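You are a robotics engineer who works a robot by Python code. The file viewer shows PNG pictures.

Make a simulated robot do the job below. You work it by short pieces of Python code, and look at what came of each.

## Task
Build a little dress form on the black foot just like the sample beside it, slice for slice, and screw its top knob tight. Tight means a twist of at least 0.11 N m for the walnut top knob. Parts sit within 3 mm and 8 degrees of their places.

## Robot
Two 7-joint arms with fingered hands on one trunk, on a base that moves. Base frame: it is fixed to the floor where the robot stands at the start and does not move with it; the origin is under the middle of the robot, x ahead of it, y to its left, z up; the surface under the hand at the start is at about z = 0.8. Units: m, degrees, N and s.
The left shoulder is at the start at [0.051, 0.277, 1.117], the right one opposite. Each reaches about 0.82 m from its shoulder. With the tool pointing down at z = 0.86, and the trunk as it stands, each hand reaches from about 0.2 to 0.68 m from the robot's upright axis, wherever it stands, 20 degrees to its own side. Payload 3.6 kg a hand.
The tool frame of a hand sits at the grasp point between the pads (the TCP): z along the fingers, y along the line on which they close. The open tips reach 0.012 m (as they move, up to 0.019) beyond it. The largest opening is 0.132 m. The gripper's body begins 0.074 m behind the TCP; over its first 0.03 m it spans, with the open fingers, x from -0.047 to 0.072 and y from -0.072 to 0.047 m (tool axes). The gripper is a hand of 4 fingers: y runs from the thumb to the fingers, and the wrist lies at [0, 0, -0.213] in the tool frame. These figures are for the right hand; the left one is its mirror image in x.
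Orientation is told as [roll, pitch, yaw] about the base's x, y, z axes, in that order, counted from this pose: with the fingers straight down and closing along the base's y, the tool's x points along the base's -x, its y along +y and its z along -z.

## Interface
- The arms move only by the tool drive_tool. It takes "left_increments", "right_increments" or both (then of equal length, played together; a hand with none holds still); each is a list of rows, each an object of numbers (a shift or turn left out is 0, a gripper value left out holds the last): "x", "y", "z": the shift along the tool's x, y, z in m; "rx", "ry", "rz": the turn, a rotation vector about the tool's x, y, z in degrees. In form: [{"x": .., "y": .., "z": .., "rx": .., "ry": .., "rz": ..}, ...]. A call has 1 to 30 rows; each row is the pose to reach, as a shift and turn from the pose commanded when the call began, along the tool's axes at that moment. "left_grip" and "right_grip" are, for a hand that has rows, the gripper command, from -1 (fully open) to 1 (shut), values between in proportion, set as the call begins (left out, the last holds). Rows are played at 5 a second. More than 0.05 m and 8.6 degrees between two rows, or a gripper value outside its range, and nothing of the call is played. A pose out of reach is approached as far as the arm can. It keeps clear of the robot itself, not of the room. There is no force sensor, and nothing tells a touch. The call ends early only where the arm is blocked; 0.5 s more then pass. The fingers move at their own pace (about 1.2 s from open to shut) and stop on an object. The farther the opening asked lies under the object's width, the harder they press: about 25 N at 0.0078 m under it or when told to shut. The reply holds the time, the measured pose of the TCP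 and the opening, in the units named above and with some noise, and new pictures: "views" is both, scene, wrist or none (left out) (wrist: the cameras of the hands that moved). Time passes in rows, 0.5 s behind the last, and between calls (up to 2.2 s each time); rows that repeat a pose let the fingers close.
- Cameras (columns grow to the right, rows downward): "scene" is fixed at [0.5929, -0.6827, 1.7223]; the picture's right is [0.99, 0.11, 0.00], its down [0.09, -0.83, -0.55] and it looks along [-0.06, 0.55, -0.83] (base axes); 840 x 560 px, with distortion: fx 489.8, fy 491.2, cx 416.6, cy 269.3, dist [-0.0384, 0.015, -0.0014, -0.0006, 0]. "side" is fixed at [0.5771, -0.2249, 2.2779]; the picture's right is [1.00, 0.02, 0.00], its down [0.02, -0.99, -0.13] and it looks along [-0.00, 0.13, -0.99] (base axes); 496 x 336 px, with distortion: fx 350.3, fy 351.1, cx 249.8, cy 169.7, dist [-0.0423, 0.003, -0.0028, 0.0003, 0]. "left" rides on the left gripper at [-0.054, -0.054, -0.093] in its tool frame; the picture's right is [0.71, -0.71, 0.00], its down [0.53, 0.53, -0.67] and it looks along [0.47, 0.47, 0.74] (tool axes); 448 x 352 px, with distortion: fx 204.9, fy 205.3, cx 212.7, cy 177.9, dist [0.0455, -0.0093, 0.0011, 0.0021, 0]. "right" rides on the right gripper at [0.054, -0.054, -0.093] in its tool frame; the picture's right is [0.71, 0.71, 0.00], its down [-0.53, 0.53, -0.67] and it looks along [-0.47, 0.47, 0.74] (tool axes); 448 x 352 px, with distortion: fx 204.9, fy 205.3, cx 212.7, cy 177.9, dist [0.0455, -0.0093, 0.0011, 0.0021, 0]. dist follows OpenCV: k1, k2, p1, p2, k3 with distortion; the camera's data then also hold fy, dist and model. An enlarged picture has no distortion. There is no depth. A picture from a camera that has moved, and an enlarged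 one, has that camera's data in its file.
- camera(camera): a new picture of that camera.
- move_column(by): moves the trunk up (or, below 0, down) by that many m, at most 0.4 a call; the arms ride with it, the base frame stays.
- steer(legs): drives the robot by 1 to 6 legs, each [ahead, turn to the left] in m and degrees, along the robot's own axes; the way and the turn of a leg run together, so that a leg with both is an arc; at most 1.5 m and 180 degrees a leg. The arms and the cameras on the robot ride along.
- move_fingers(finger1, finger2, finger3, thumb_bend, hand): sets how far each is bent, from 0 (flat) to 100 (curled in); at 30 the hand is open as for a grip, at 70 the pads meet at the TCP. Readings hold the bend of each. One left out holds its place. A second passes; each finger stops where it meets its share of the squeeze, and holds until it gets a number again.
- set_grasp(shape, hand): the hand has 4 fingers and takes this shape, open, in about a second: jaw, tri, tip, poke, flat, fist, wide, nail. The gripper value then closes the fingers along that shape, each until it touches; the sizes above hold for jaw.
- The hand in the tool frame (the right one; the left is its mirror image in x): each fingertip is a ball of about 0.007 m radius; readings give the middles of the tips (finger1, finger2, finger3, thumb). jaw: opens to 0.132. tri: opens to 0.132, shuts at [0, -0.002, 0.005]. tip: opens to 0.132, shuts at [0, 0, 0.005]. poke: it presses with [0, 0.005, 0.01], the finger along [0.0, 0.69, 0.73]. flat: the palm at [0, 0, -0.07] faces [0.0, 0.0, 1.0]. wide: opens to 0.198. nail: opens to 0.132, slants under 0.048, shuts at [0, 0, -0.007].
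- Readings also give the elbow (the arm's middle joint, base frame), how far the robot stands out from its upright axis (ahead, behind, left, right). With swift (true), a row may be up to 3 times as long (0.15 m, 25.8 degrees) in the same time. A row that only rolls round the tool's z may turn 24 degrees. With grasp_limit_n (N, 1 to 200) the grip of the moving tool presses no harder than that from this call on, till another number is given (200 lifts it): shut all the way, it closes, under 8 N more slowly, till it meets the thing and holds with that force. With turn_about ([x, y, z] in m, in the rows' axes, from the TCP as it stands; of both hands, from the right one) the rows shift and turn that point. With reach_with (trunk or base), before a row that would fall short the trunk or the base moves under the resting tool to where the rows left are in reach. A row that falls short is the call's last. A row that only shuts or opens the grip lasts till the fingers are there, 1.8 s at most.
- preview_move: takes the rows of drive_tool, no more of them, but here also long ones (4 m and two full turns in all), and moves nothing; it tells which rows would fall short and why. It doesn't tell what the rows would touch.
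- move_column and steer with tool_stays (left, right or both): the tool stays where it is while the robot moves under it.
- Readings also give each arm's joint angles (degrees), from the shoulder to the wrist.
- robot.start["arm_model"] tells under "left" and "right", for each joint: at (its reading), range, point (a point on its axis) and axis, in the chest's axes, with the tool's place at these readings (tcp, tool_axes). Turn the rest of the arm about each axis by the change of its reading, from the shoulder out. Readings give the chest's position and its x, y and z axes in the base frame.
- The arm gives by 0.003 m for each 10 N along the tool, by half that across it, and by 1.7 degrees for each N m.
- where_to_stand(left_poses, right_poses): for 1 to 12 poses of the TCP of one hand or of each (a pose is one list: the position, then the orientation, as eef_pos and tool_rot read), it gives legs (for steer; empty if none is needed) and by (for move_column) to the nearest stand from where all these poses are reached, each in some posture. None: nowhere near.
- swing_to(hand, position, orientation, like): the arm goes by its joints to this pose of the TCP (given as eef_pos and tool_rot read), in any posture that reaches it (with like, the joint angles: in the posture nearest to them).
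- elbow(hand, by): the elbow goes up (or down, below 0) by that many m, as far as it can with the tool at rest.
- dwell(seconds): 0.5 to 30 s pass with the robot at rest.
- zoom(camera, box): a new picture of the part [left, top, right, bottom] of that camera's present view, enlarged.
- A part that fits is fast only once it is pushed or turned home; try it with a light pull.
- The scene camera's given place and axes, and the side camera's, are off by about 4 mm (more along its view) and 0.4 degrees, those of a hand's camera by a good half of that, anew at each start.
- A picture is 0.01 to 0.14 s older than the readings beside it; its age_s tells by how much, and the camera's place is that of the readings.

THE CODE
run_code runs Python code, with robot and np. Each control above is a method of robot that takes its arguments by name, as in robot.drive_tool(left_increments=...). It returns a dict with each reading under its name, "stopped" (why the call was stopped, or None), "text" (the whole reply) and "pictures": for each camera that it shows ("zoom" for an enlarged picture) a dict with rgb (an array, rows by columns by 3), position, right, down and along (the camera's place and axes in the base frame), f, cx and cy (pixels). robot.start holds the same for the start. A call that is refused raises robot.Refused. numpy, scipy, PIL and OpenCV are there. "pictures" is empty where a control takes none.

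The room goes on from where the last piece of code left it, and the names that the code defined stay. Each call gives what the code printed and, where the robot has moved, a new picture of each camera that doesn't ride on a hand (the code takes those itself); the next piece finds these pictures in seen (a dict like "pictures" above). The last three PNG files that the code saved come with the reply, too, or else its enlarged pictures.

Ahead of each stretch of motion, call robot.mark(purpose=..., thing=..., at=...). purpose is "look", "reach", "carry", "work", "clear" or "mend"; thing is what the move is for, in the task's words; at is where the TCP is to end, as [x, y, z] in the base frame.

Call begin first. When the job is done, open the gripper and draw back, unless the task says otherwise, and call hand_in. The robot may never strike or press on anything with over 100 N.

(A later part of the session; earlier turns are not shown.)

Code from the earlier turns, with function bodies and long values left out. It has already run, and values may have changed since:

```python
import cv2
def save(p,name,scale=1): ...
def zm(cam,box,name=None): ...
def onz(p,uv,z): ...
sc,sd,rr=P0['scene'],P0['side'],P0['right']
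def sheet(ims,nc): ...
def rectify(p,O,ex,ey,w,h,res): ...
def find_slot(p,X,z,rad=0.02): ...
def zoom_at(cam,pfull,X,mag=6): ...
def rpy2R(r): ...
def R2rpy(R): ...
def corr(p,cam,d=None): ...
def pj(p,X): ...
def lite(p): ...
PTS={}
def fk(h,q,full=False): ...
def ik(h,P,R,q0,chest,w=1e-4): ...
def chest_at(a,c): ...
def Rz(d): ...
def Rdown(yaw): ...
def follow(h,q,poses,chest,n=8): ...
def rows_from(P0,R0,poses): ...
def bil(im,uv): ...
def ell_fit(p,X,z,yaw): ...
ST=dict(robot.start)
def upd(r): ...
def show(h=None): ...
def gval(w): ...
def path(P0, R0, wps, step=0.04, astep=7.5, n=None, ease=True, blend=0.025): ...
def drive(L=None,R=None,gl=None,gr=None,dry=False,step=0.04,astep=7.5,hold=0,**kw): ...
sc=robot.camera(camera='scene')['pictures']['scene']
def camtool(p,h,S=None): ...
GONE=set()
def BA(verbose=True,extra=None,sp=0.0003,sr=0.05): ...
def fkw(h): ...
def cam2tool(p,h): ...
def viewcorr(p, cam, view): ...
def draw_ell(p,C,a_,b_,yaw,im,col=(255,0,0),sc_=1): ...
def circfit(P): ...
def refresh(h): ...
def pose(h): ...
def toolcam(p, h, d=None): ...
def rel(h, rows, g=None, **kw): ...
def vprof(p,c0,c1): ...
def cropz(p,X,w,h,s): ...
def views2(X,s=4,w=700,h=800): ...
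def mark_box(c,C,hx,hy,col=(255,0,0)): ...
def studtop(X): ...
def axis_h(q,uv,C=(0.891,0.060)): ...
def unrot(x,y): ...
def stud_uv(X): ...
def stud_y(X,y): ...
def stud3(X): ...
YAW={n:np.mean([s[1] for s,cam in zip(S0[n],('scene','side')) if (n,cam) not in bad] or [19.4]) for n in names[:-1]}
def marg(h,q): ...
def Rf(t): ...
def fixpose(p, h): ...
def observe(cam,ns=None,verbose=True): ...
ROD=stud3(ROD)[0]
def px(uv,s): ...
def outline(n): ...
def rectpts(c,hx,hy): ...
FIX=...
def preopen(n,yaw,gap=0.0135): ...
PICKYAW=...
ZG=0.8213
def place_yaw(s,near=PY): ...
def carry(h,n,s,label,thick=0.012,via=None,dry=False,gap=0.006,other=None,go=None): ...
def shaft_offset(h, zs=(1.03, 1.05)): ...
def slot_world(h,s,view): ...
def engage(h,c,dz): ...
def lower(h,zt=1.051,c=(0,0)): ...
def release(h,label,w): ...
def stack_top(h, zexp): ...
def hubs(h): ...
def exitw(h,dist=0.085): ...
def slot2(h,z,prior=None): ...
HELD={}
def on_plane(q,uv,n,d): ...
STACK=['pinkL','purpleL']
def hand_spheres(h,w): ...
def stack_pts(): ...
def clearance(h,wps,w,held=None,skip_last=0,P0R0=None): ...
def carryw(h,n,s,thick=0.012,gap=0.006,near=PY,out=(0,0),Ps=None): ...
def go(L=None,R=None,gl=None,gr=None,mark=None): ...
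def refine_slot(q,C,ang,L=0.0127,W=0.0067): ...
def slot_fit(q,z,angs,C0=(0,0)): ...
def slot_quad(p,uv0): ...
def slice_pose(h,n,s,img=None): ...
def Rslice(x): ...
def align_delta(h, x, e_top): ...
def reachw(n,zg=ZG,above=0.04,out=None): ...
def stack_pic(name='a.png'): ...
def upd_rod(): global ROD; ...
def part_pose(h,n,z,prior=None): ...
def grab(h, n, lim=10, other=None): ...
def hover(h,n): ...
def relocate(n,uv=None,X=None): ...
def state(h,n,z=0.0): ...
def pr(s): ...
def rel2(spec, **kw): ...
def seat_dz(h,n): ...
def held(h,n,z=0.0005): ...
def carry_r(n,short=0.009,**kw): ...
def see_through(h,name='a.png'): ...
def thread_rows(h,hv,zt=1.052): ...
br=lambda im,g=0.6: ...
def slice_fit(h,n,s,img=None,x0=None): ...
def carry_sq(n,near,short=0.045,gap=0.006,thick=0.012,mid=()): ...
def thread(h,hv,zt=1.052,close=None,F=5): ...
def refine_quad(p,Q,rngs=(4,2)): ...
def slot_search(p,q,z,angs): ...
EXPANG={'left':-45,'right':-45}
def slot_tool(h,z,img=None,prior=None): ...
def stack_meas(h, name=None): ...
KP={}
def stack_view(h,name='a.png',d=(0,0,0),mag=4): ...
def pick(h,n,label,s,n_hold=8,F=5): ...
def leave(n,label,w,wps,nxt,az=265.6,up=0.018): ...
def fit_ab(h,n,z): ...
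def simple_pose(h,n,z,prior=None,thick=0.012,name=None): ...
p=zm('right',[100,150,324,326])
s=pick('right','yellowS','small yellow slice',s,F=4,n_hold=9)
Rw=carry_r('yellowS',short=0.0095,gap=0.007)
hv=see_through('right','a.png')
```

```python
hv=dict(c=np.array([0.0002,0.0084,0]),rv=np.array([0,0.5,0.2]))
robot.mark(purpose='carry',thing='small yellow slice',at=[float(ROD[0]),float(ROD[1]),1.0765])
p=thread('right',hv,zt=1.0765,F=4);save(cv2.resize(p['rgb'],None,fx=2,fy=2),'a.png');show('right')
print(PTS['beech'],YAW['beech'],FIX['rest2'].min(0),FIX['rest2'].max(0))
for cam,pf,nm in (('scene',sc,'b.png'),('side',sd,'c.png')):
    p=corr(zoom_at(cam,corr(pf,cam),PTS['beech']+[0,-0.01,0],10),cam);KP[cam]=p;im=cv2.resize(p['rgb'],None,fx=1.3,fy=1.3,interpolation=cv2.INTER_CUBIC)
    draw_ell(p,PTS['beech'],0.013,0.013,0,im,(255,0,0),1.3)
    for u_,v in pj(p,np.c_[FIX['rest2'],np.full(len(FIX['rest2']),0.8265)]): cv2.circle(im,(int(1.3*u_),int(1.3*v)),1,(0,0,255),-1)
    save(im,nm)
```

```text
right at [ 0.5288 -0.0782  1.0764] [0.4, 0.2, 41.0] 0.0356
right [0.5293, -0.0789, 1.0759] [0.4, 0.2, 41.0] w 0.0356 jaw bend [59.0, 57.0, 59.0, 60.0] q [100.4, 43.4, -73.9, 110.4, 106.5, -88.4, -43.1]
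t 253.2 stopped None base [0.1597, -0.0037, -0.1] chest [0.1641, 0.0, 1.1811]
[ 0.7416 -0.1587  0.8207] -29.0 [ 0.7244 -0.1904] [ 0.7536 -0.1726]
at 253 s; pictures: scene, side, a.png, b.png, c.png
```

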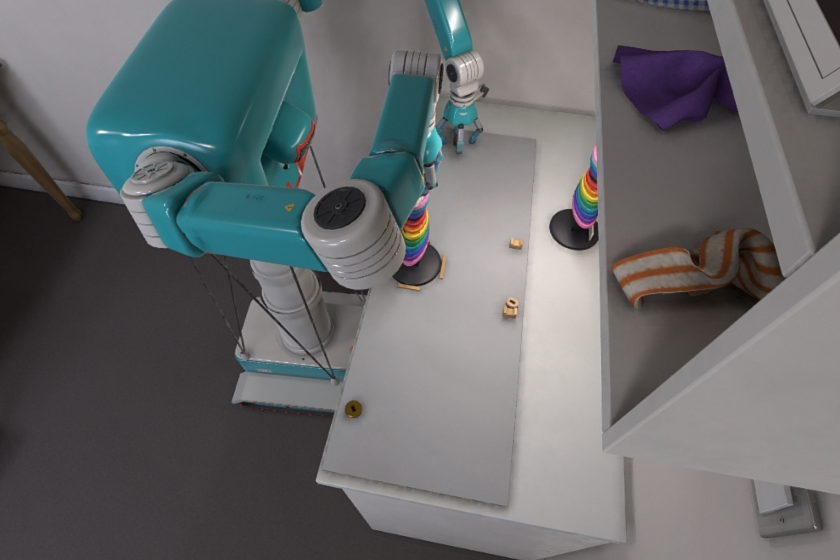

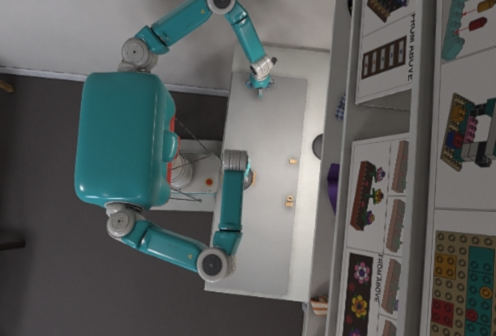

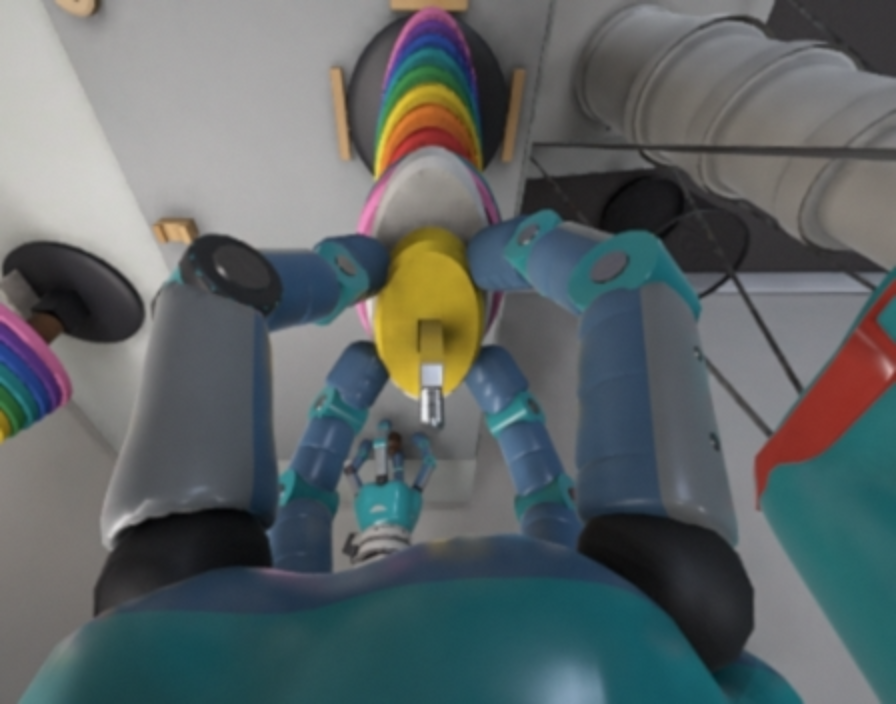

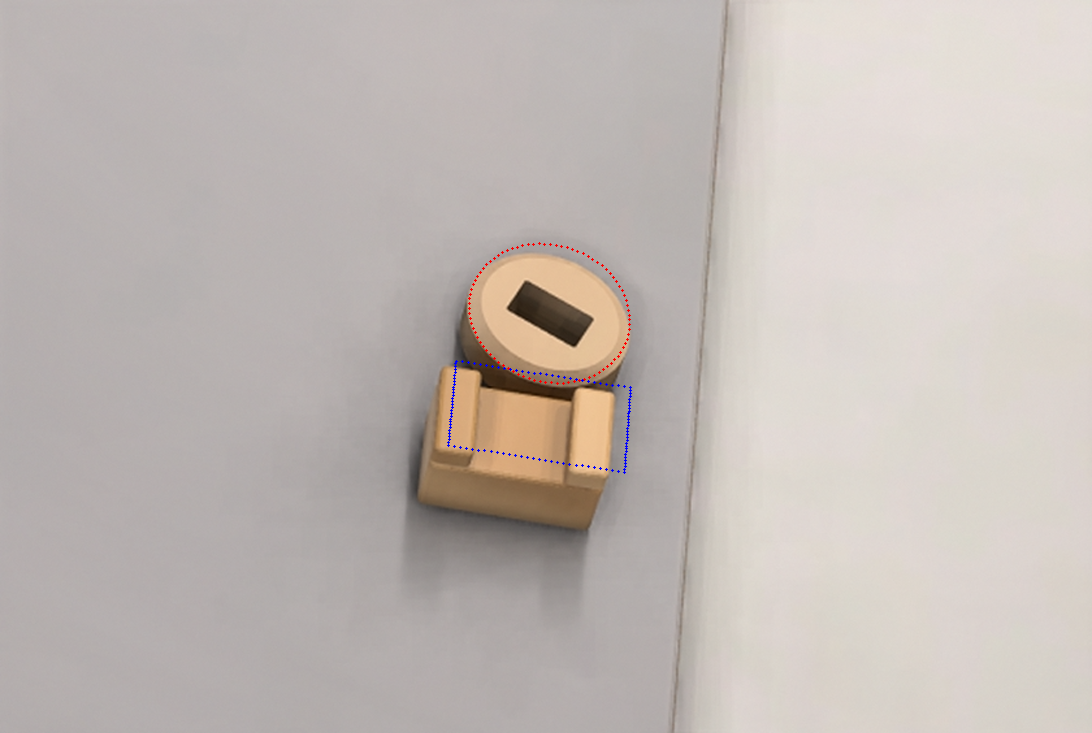

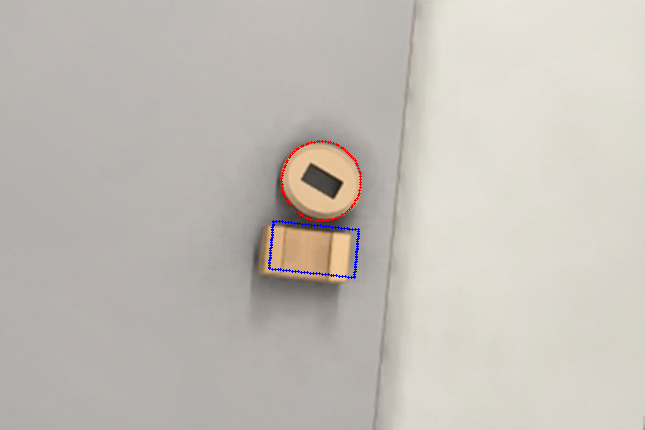

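```python
robot.mark(purpose='clear',thing='small yellow slice',at=list(map(float,pose('right')[0])))
r=upd(robot.set_grasp(shape='tip',hand='right'));STACK.append('yellowS');show('right');print(ST['right_fingertips'])
p=robot.camera(camera='right')['pictures']['right'];save(cv2.resize(p['rgb'],None,fx=2,fy=2),'a.png')
PICKYAW['beech']=92.6;P,R=pose('right');X=np.r_[PTS['beech'][:2],ZG];Rg=Rdown(92.6)
Rw=[(P+[0.002,0,0.02],R,0.02),(P+[0.075,-0.018,0.03],R,0.032),(np.array([0.675,-0.135,0.97]),Rdown(75)),(X+[-0.002,0.001,0.045],Rg),(X,Rg,0.016)]
drive(None,Rw,dry=True)
```

```text
right [0.5292, -0.0787, 1.0763] [0.4, 0.2, 41.0] w 0.1315 tip bend [10.0, 32.0, 10.0, 32.0] q [100.5, 43.4, -73.9, 110.4, 106.5, -88.4, -43.2]
t 254.1 stopped None base [0.1597, -0.0037, -0.1] chest [0.1639, 0.0001, 1.1811]
[[0.0921, 0.0001, -0.0064], [0.0, 0.0704, 0.0068], [-0.0925, -0.0002, -0.0056], [-0.0005, -0.0708, 0.0071]]
15 rows: ['every row is in reach']
at 254 s; pictures: scene, side, a.png
```

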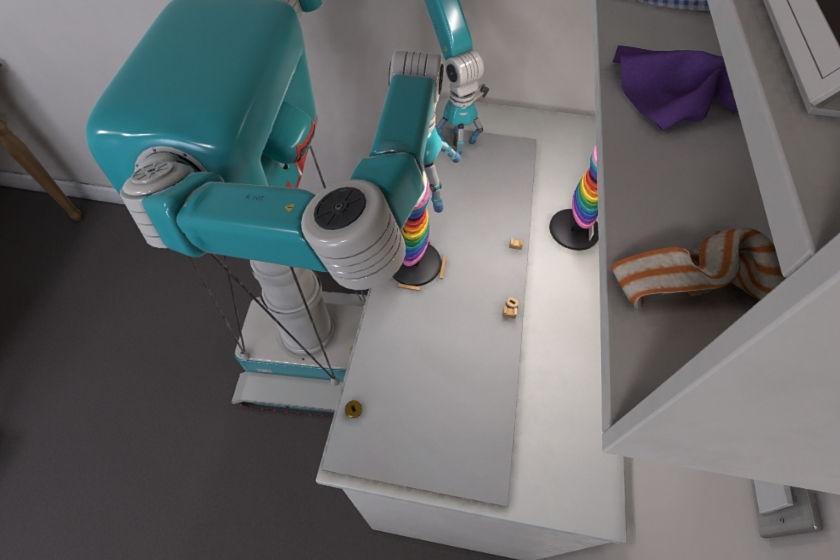

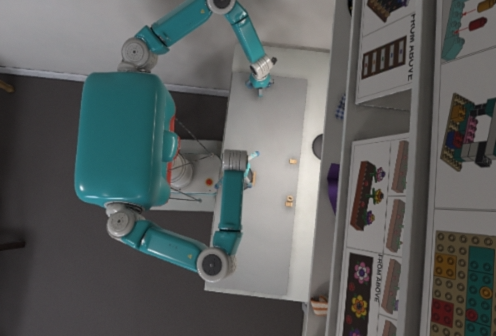

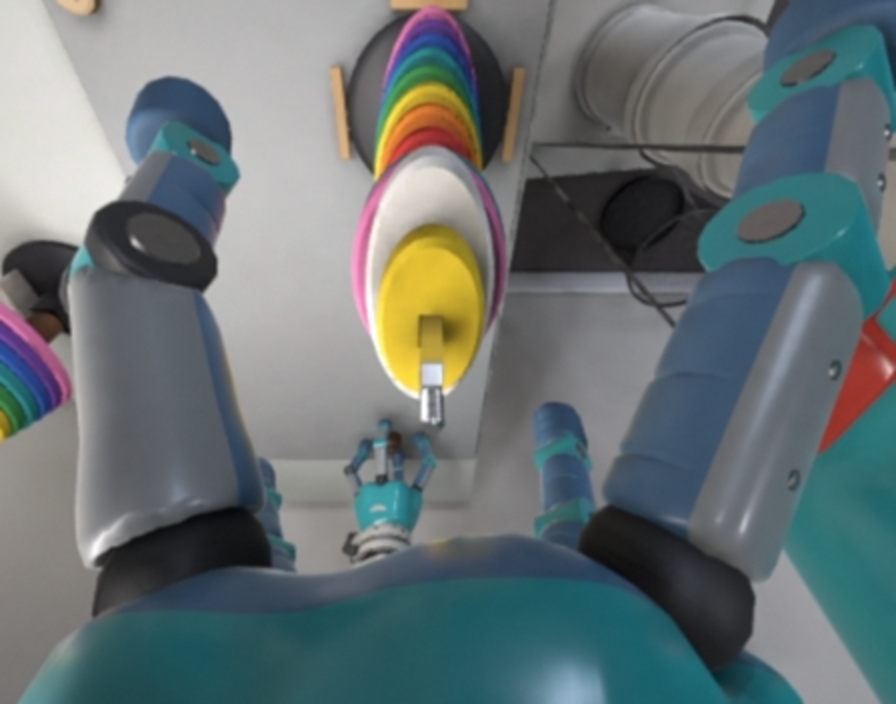

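```python
Rw=[(P+[0.002,0,0.02],R,0.02),(P+[0.07,0.004,0.034],R,0.032),(np.array([0.675,-0.125,0.97]),Rdown(75)),(X+[-0.002,0.002,0.045],Rg),(X+[0,0.0005,0.0005],Rg,0.016)]
drive(None,Rw,dry=True)
robot.mark(purpose='reach',thing='beech neck',at=list(map(float,Rw[-1][0])))
drive(None,Rw,gr=gval(0.042),grasp_limit_n=12);show('right');print(ST['right_fingertips'])
stack_pic('a.png');upd_rod()
EXPANG['right']=-58.4
s=simple_pose('right','beech',pose('right')[0][2]-0.8205,name='b.png')
```

```text
15 rows: ['every row is in reach']
right [0.7411, -0.1576, 0.8217] [0.1, 0.0, 92.7] w 0.0407 tip bend [6.0, 58.0, 6.0, 58.0] q [75.1, 22.9, -81.1, 46.3, 87.2, -73.3, -145.0]
t 257.5 stopped None base [0.1597, -0.0037, -0.1] chest [0.1636, -0.0012, 1.1833]
[[0.0942, 0.0001, -0.0076], [0.0004, 0.0276, 0.0045], [-0.0949, -0.0007, -0.0077], [0.0003, -0.0274, 0.0059]]
rod top [ 0.5274 -0.0749  1.1088] 0.99 0.77 used
{'C': array([ 1.52, -2.3 ,  1.25]), 'ang': -58.26, 'L': 12.61, 'W': 6.67, 'zsize': 0.0018, 'fill': 0.69, 'tilt': array([0., 0.])}
at 258 s; pictures: scene, side, a.png, b.png
```

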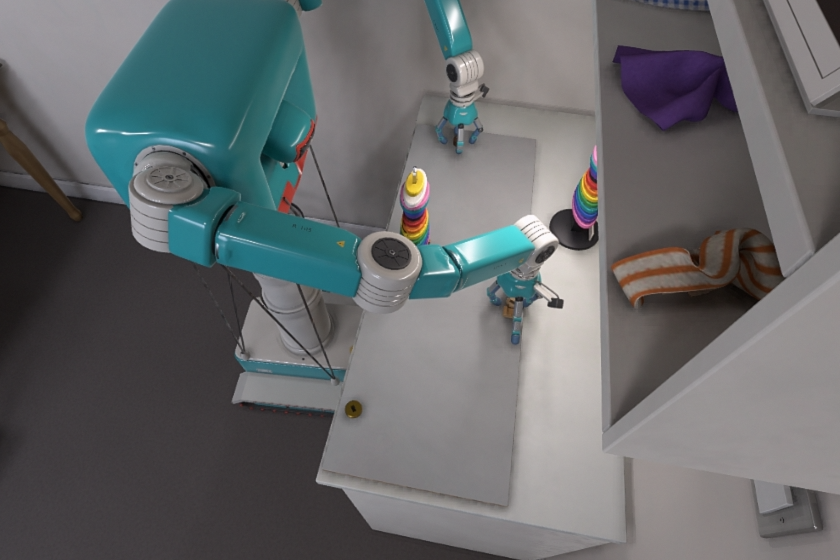

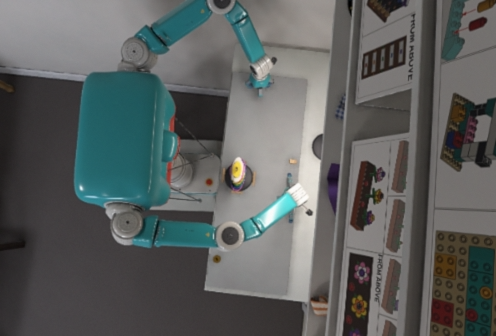

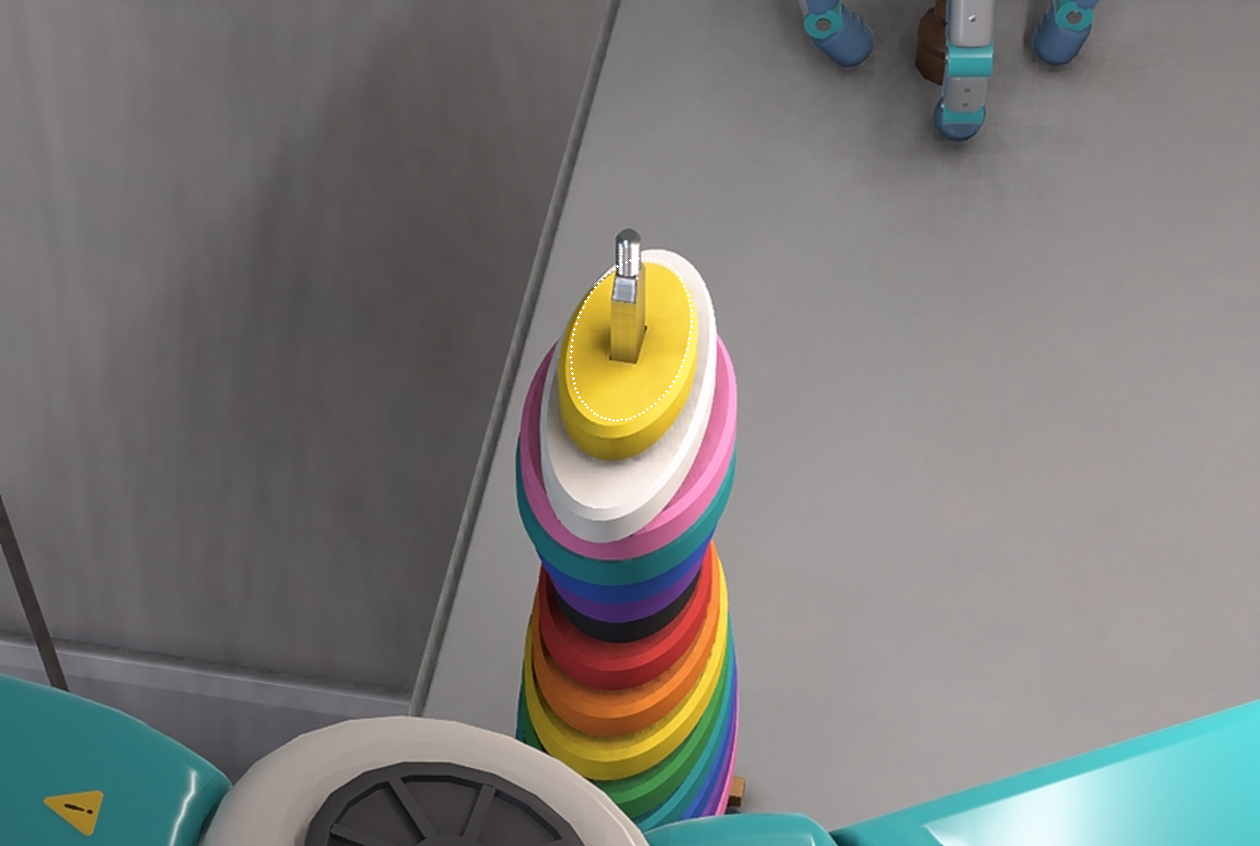

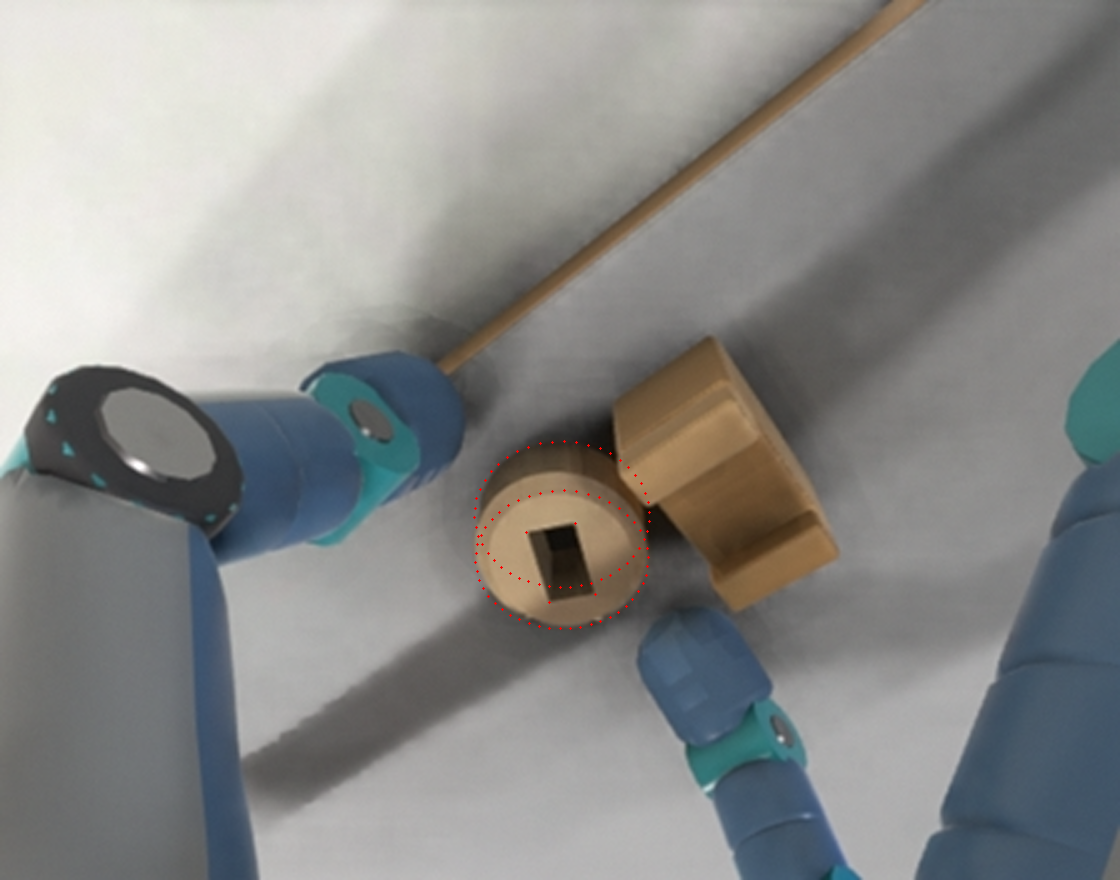

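```python
p=zm('right',[100,20,324,240]);q=toolcam(p,'right');P,R=pose('right')
zt=P[2]-0.8265;zb=P[2]-0.8085
print('rest top corners',(onz(q,np.array([[735,611],[838,556],[648,506],[745,425]])/2.5,zt)*1000).round(1))
print('rest bottom',(onz(q,np.array([[612,410],[712,337]])/2.5,zb)*1000).round(1))
print('finger2 pad sides',(onz(q,np.array([[728,620],[640,665]])/2.5,0.004)*1000).round(1))
```

```text
rest top corners [[15.8 17.1 -4.8]
 [30.9 19.  -4.8]
 [18.7 -4.2 -4.8]
 [33.8 -4.6 -4.8]]
rest bottom [[18.6 -9.4 13.2]
 [34.5 -7.8 13.2]]
finger2 pad sides [[10.3 24.8  4. ]
 [-5.5 22.4  4. ]]
at 258 s; pictures: 1149_zoom.png
```

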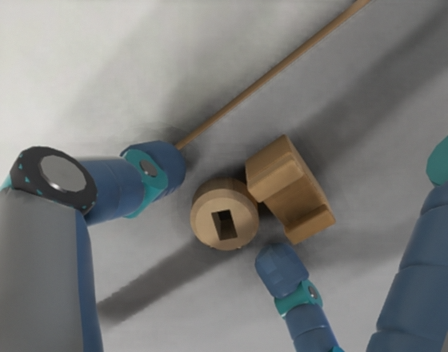

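```python
P,R=pose('right');d=R@np.array([0.0015,-0.0016,0.0008])
robot.mark(purpose='reach',thing='beech neck',at=list(map(float,P+d)))
rel2({'right':([(d,)]*8,1)},grasp_limit_n=5);print(ST['right_fingertips'],pose('right')[0],ST['right_grip_width'])
s=simple_pose('right','beech',0.0007,name='a.png');assert abs(s['C'][0])<0.0025
robot.mark(purpose='carry',thing='beech neck',at=list(map(float,P+[0,0.002,0.024])))
rel2({'right':([([0,0.0005,0.007],),([0,0.001,0.015],),([0,0.002,0.024],)],None)});print(ST['right_fingertips'])
s=simple_pose('right','beech',0.0007,name='b.png');HELD['right']=s;GONE.add('beech')
```

```text
[[0.0942, -0.0001, -0.0079], [0.0001, 0.0119, 0.0039], [-0.092, -0.0003, -0.0056], [-0.0007, -0.0234, 0.0056]] [ 0.7436 -0.1575  0.821 ] 0.025
{'C': array([-1.07, -6.41,  0.7 ]), 'ang': -56.02, 'L': 12.65, 'W': 6.66, 'zsize': 0.0011, 'fill': 0.69, 'tilt': array([0., 0.])}
[[0.0861, -0.0002, -0.0014], [-0.0002, 0.0115, 0.0053], [-0.0908, 0.0005, -0.0044], [-0.0007, -0.0234, 0.0056]]
{'C': array([-0.83, -6.23,  0.7 ]), 'ang': -55.84, 'L': 12.48, 'W': 6.65, 'zsize': 0.002, 'fill': 0.69, 'tilt': array([0., 0.])}
at 261 s; pictures: scene, side, a.png, b.png
```

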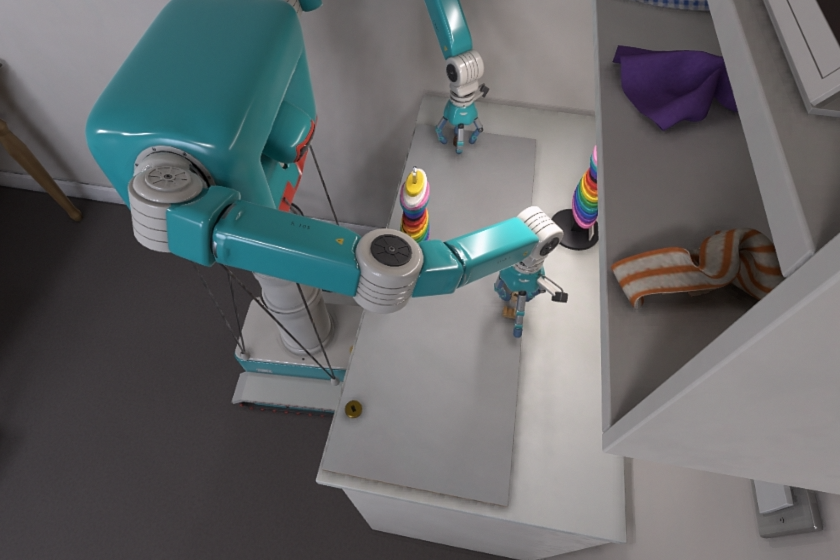

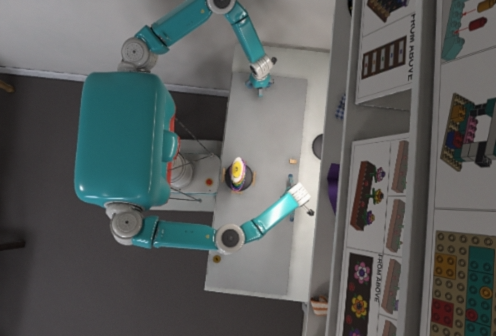

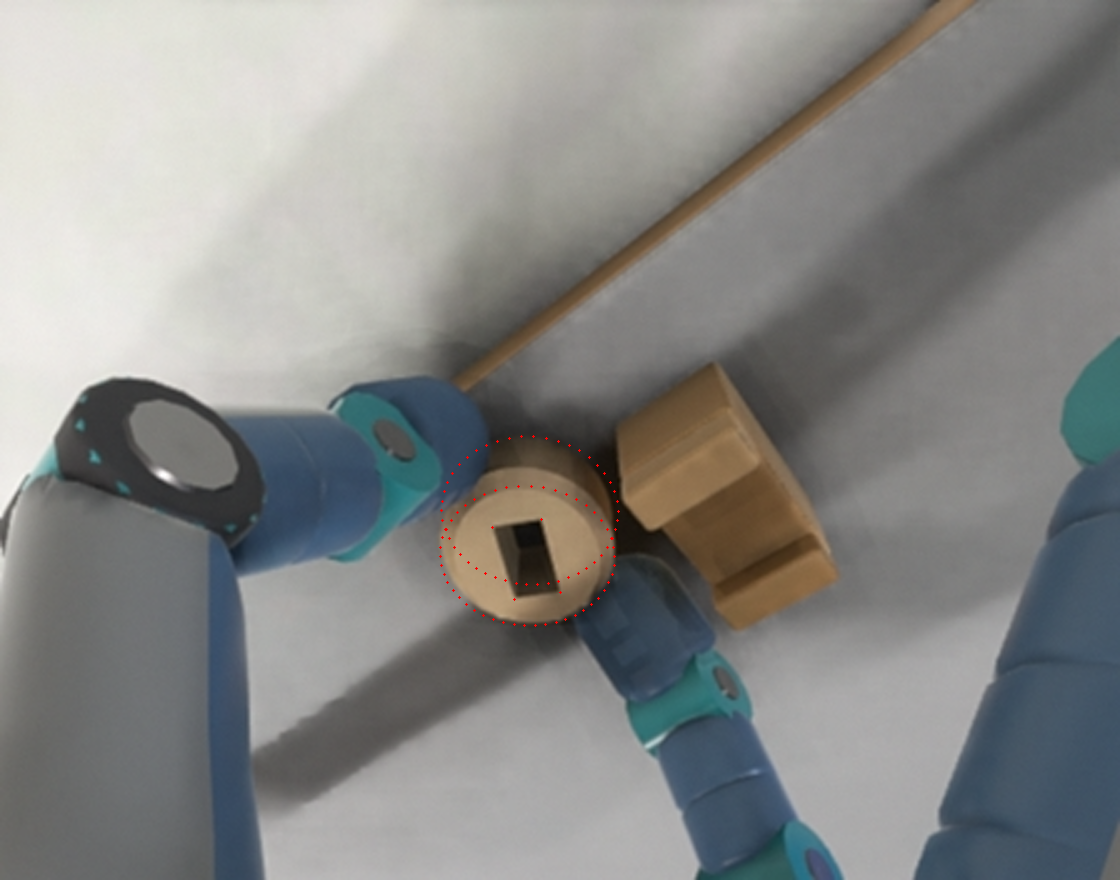

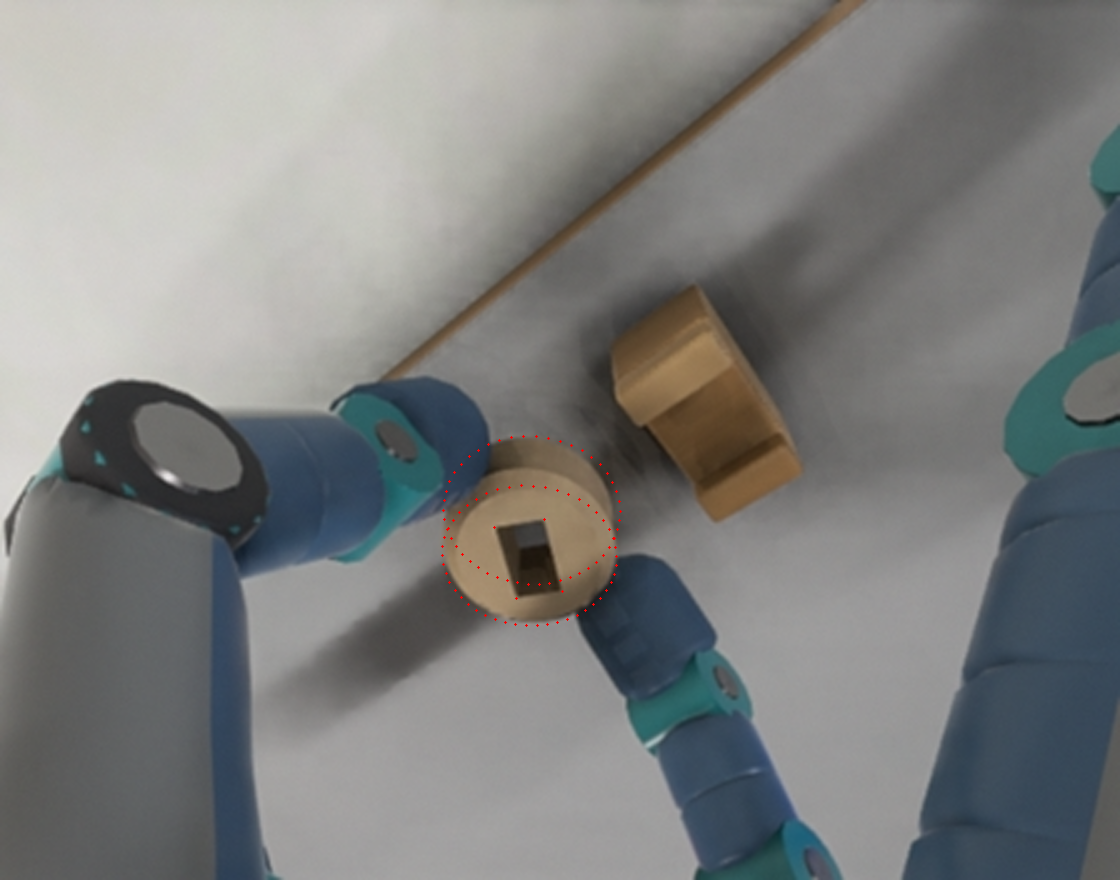

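```python
s=HELD['right'];P,R=pose('right');y=place_yaw(s,30);Rp=Rdown(y);C=s['C'].copy();zb=C[2]+0.012;C[2]=0
Ph=ROD-Rp@C+[0,0,zb+0.007];dc=Rz(y+225)[:,0];Ph=Ph+0.0095*dc
Rw=[(np.array([0.685,-0.15,0.96]),Rdown(70)),(Ph+[0.095,-0.045,0.002],Rdown(y+8)),(Ph+[0.022,-0.012,0.012],Rp),(Ph,Rp,0.018)]
print(y,Ph,clearance('right',Rw,0.16))
go(R=Rw,mark=('carry','beech neck',Ph));print(ST['right_fingertips'])
HELD['right']=simple_pose('right','beech',0.001,prior=-56,name='b.png')
hv=see_through('right','a.png');P,R=pose('right');print((P+R@HELD['right']['C']-ROD)*1000)
```

```text
29.75999999999999 [ 0.5211 -0.079   1.1285] min clearance 13.5 mm at [ 0.645 -0.135  1.059]
left [0.6016, 0.3233, 0.8225] [-0.3, 0.2, 95.9] w 0.0551 jaw bend [53.0, 53.0, 53.0, 54.0] q [92.6, 58.7, -125.0, 99.6, -82.4, 41.8, 57.1]
right [0.5204, -0.0784, 1.1275] [-0.1, 0.2, 30.1] w 0.0227 tip bend [12.0, 66.0, 13.0, 60.0] q [106.0, 44.9, -71.4, 108.7, 112.8, -92.0, -32.6]
t 263.8 stopped None base [0.1597, -0.0037, -0.1] chest [0.1642, 0.0002, 1.1798]
[[0.0906, 0.0002, -0.0039], [-0.0002, 0.0115, 0.0053], [-0.0887, 0.0008, -0.0028], [-0.0007, -0.0234, 0.0056]]
{'C': array([-1.24, -6.07,  1.  ]), 'ang': -55.7, 'L': 12.49, 'W': 6.61, 'zsize': 0.0025, 'fill': 0.69, 'tilt': array([0., 0.])}
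stud vs readings (ex,ey) mm -0.28 0.24 score 0.25
turn [ 0.   0.  -0.2] shift [3.11 7.38 0.  ]
[-3.3623 -7.1088 18.1256]
at 264 s; pictures: scene, side, b.png, a.png
```

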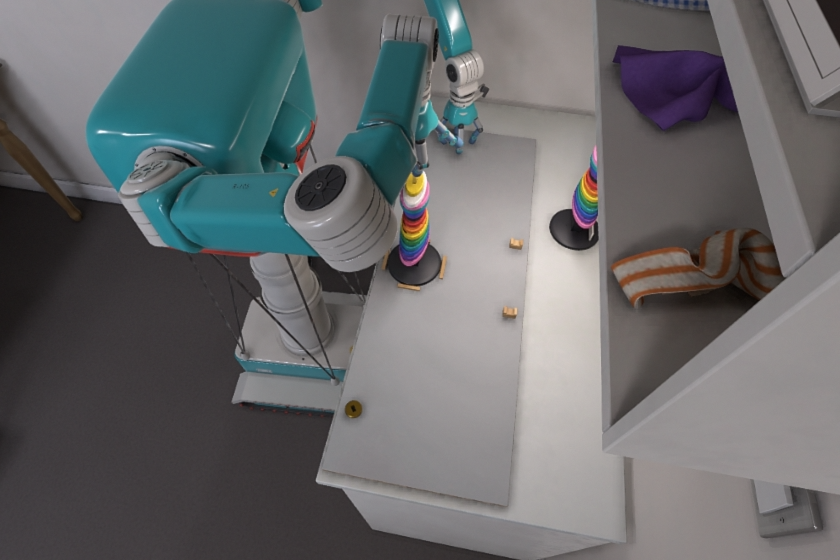

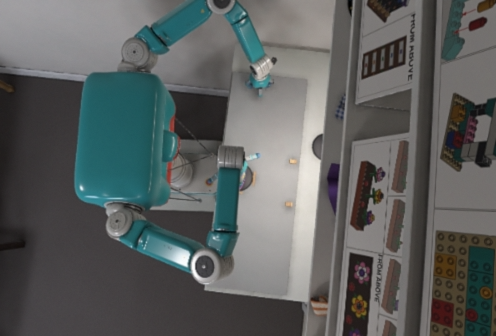

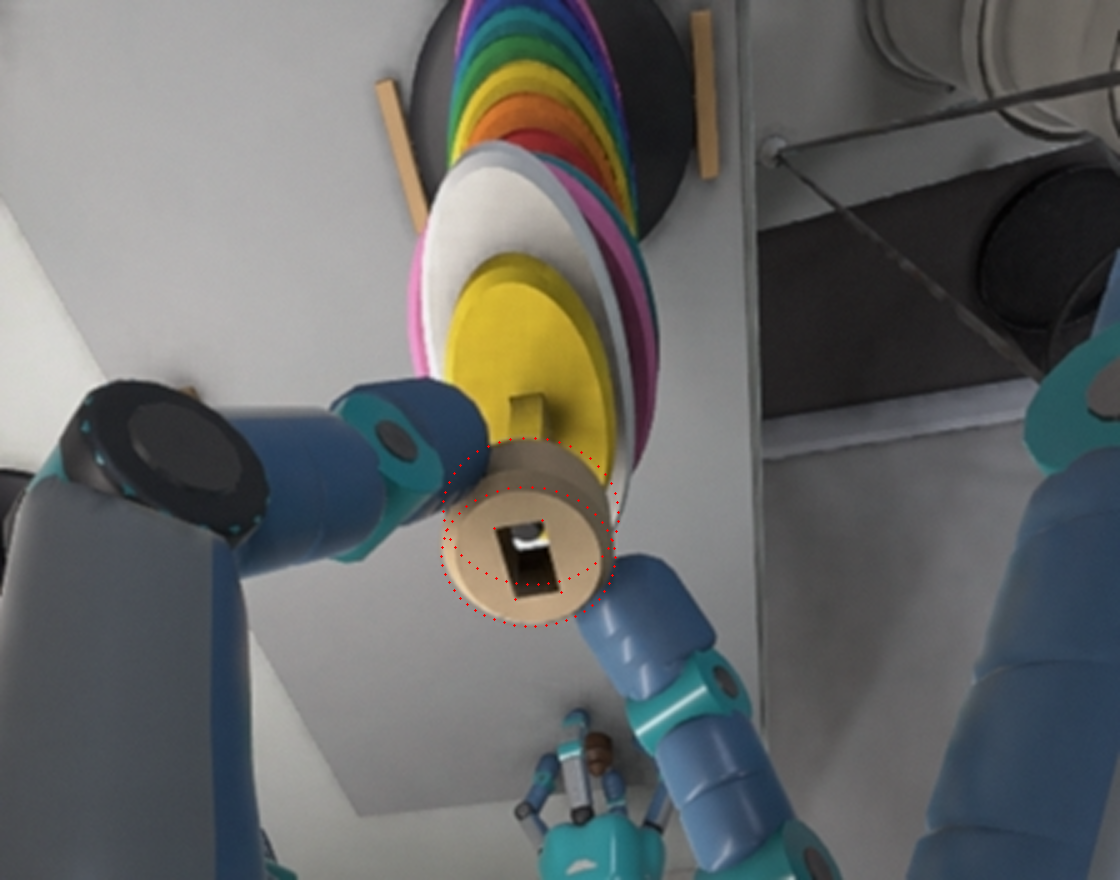

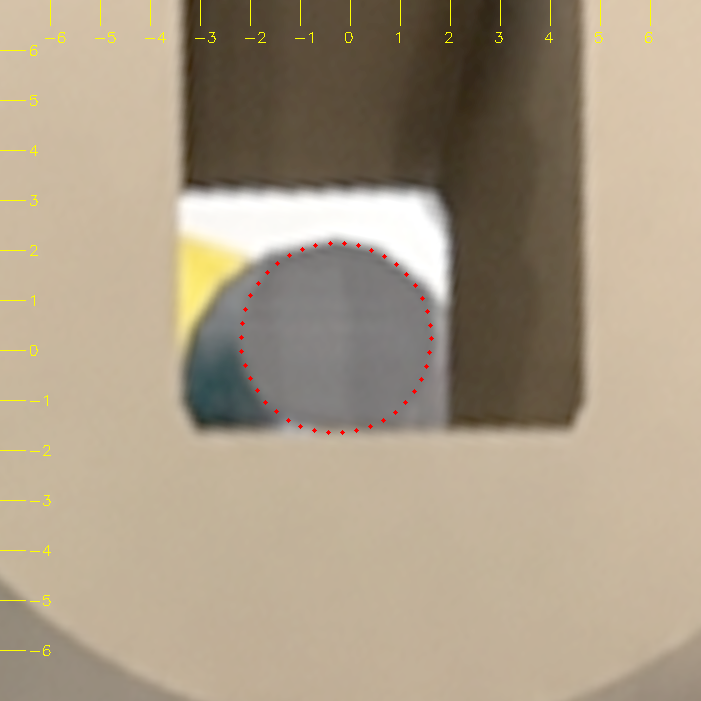

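```python
hv['c']=np.array([0.0028,0.0075,0])
robot.mark(purpose='carry',thing='beech neck',at=[float(ROD[0]),float(ROD[1]),1.088])
p=thread('right',hv,zt=1.088,F=5);show('right')
p=zm('right',[130,80,294,240]);save(cv2.resize(p['rgb'],None,fx=2.5,fy=2.5,interpolation=cv2.INTER_CUBIC),'a.png')
print(PTS['brass'],YAW['brass'],PICKYAW.get('brass'))
for cam,pf,nm in (('scene',sc,'b.png'),('side',sd,'c.png')):
    p=corr(zoom_at(cam,corr(pf,cam),PTS['brass'],10),cam);KP[cam]=p;im=br(cv2.resize(p['rgb'],None,fx=1.3,fy=1.3,interpolation=cv2.INTER_CUBIC),0.7)
    draw_ell(p,PTS['brass'],0.016,0.016,0,im,(255,0,0),1.3);draw_ell(p,np.r_[PTS['brass'][:2],0.8085],0.016,0.016,0,im,(0,0,255),1.3);save(im,nm)
```

```text
right at [ 0.5235 -0.0703  1.0876] [-0.2, 0.2, 29.7] 0.0232
right [0.5239, -0.0702, 1.0886] [-0.2, 0.2, 29.7] w 0.0232 tip bend [12.0, 67.0, 12.0, 60.0] q [103.3, 42.7, -74.9, 109.9, 108.5, -87.9, -31.1]
t 265.6 stopped None base [0.1597, -0.0037, -0.1] chest [0.1643, 0.0002, 1.1796]
[ 0.4457 -0.4146  0.8177] -58.4 None
at 266 s; pictures: scene, side, a.png, b.png, c.png
```

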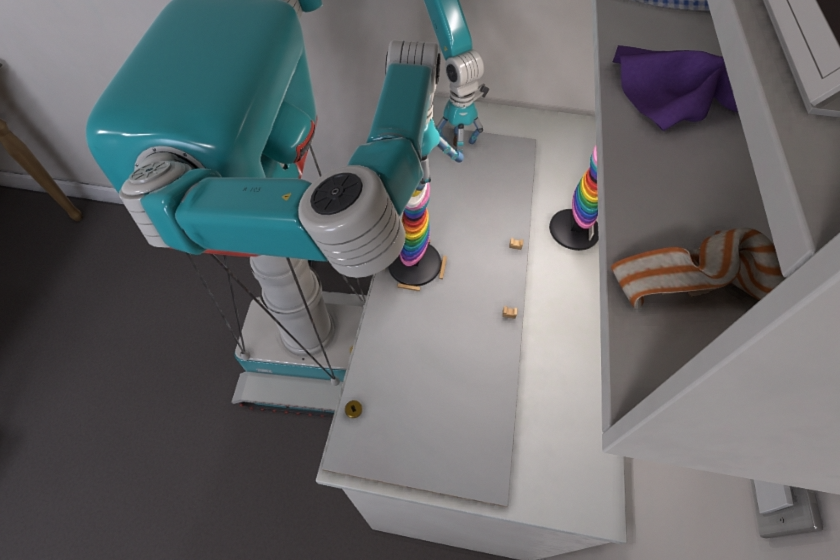

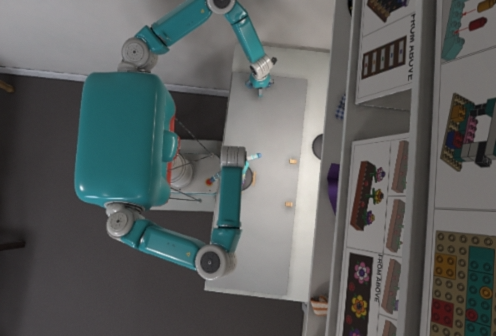

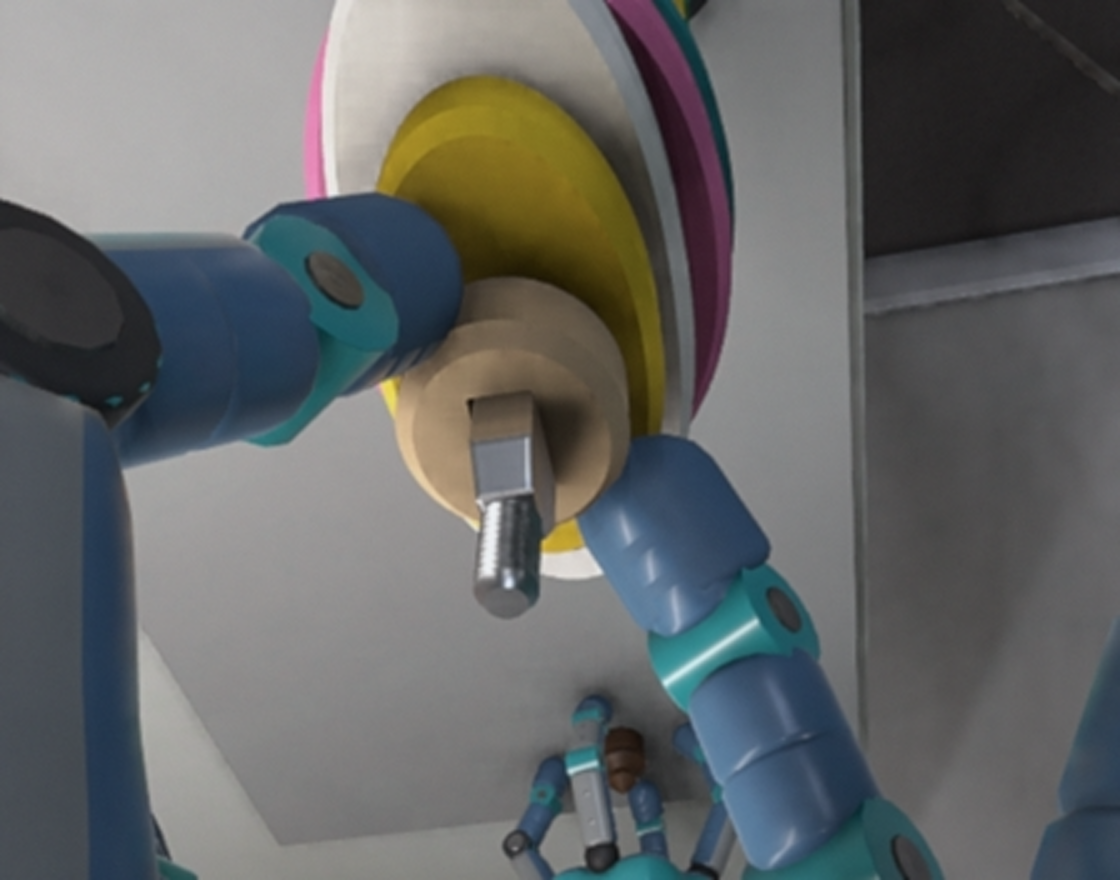

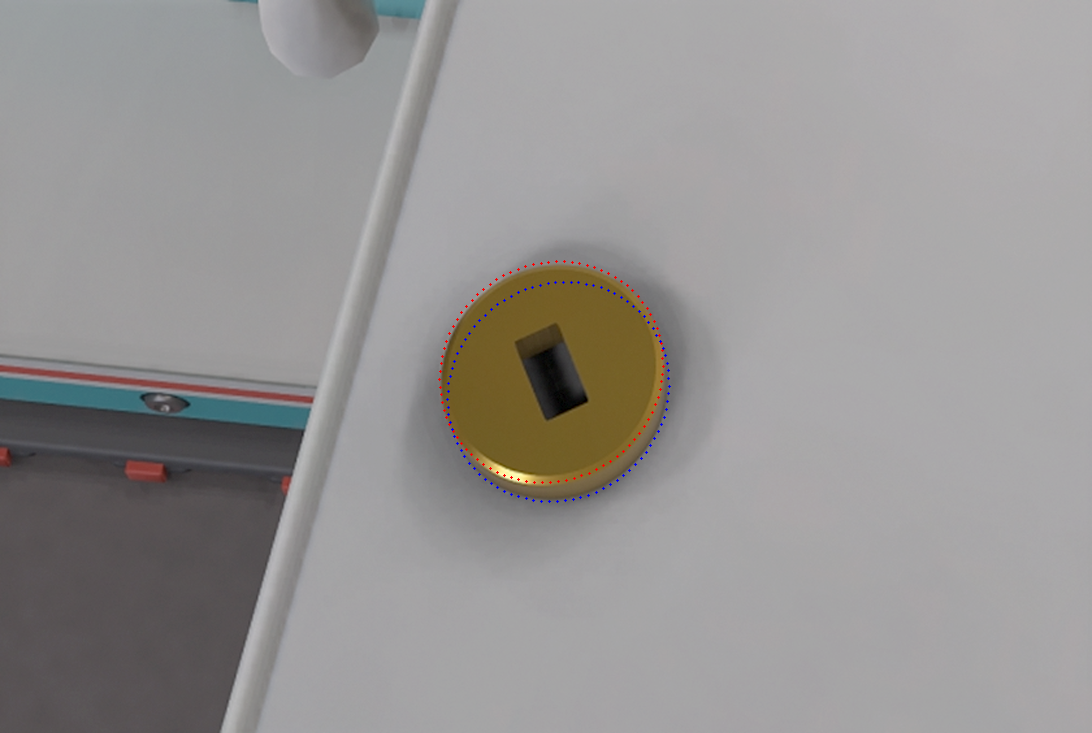

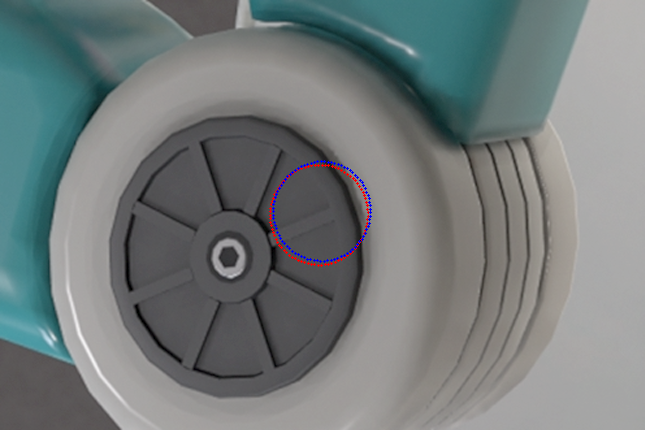

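```python
robot.mark(purpose='clear',thing='beech neck',at=list(map(float,pose('right')[0])))
r=upd(robot.set_grasp(shape='jaw',hand='right'));STACK.append('beech');print(ST['right_fingertips'])
PICKYAW['brass']=60;P,R=pose('right');X=np.r_[PTS['brass'][:2],ZG];Rg=Rdown(60);dc=Rz(255)[:,0]
Rw=[(P+[0,0,0.018]+0.002*dc,R,0.02),(P+0.07*dc+[0,0,0.034],R,0.032),(X+[0.004,0.006,0.045],Rg),(X+[0,0,0.001],Rg,0.016)]
print(clearance('right',Rw,0.043),clearance('right',Rw,0.1))
t=robot.preview_move(right_increments=rows_from(P,R,path(P,R,Rw)))['text'];assert t.startswith('every row'),t
robot.mark(purpose='reach',thing='brass collar',at=list(map(float,Rw[-1][0])))
drive(None,Rw,gr=gval(0.044),grasp_limit_n=12);show('right');print(ST['right_fingertips'])
stack_pic('a.png');upd_rod()
EXPANG['right']=-61.6
s=simple_pose('right','brass',pose('right')[0][2]-0.8180,thick=0.0095,name='b.png');save(br(s['im'],0.8),'c.png')
```

```text
[[0.0721, -0.0002, 0.0075], [0.0004, 0.0706, 0.0064], [-0.0707, -0.0002, 0.0065], [-0.0001, -0.0706, 0.0057]]
min clearance 1.4 mm at [ 0.523 -0.071  1.093] min clearance 22.0 mm at [ 0.523 -0.071  1.093]
right [0.4474, -0.4148, 0.8225] [0.2, 0.1, 60.1] w 0.045 jaw bend [56.0, 57.0, 57.0, 56.0] q [55.3, 92.1, -91.5, 126.8, 70.7, -53.6, -97.3]
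t 270.5 stopped None base [0.1597, -0.0037, -0.1] chest [0.164, 0.0004, 1.1797]
[[0.029, 0.0, 0.0043], [-0.0003, 0.028, 0.0047], [-0.0282, 0.0, 0.0061], [-0.0003, -0.0289, 0.0046]]
rod top [ 0.5275 -0.0743  1.1086] 0.99 0.91 used
{'C': array([ 0.77, -0.85,  4.08]), 'ang': -61.25, 'L': 12.58, 'W': 6.68, 'zsize': 0.0048, 'fill': 0.67, 'tilt': array([0., 0.])}
at 270 s; pictures: scene, side, a.png, b.png, c.png
```

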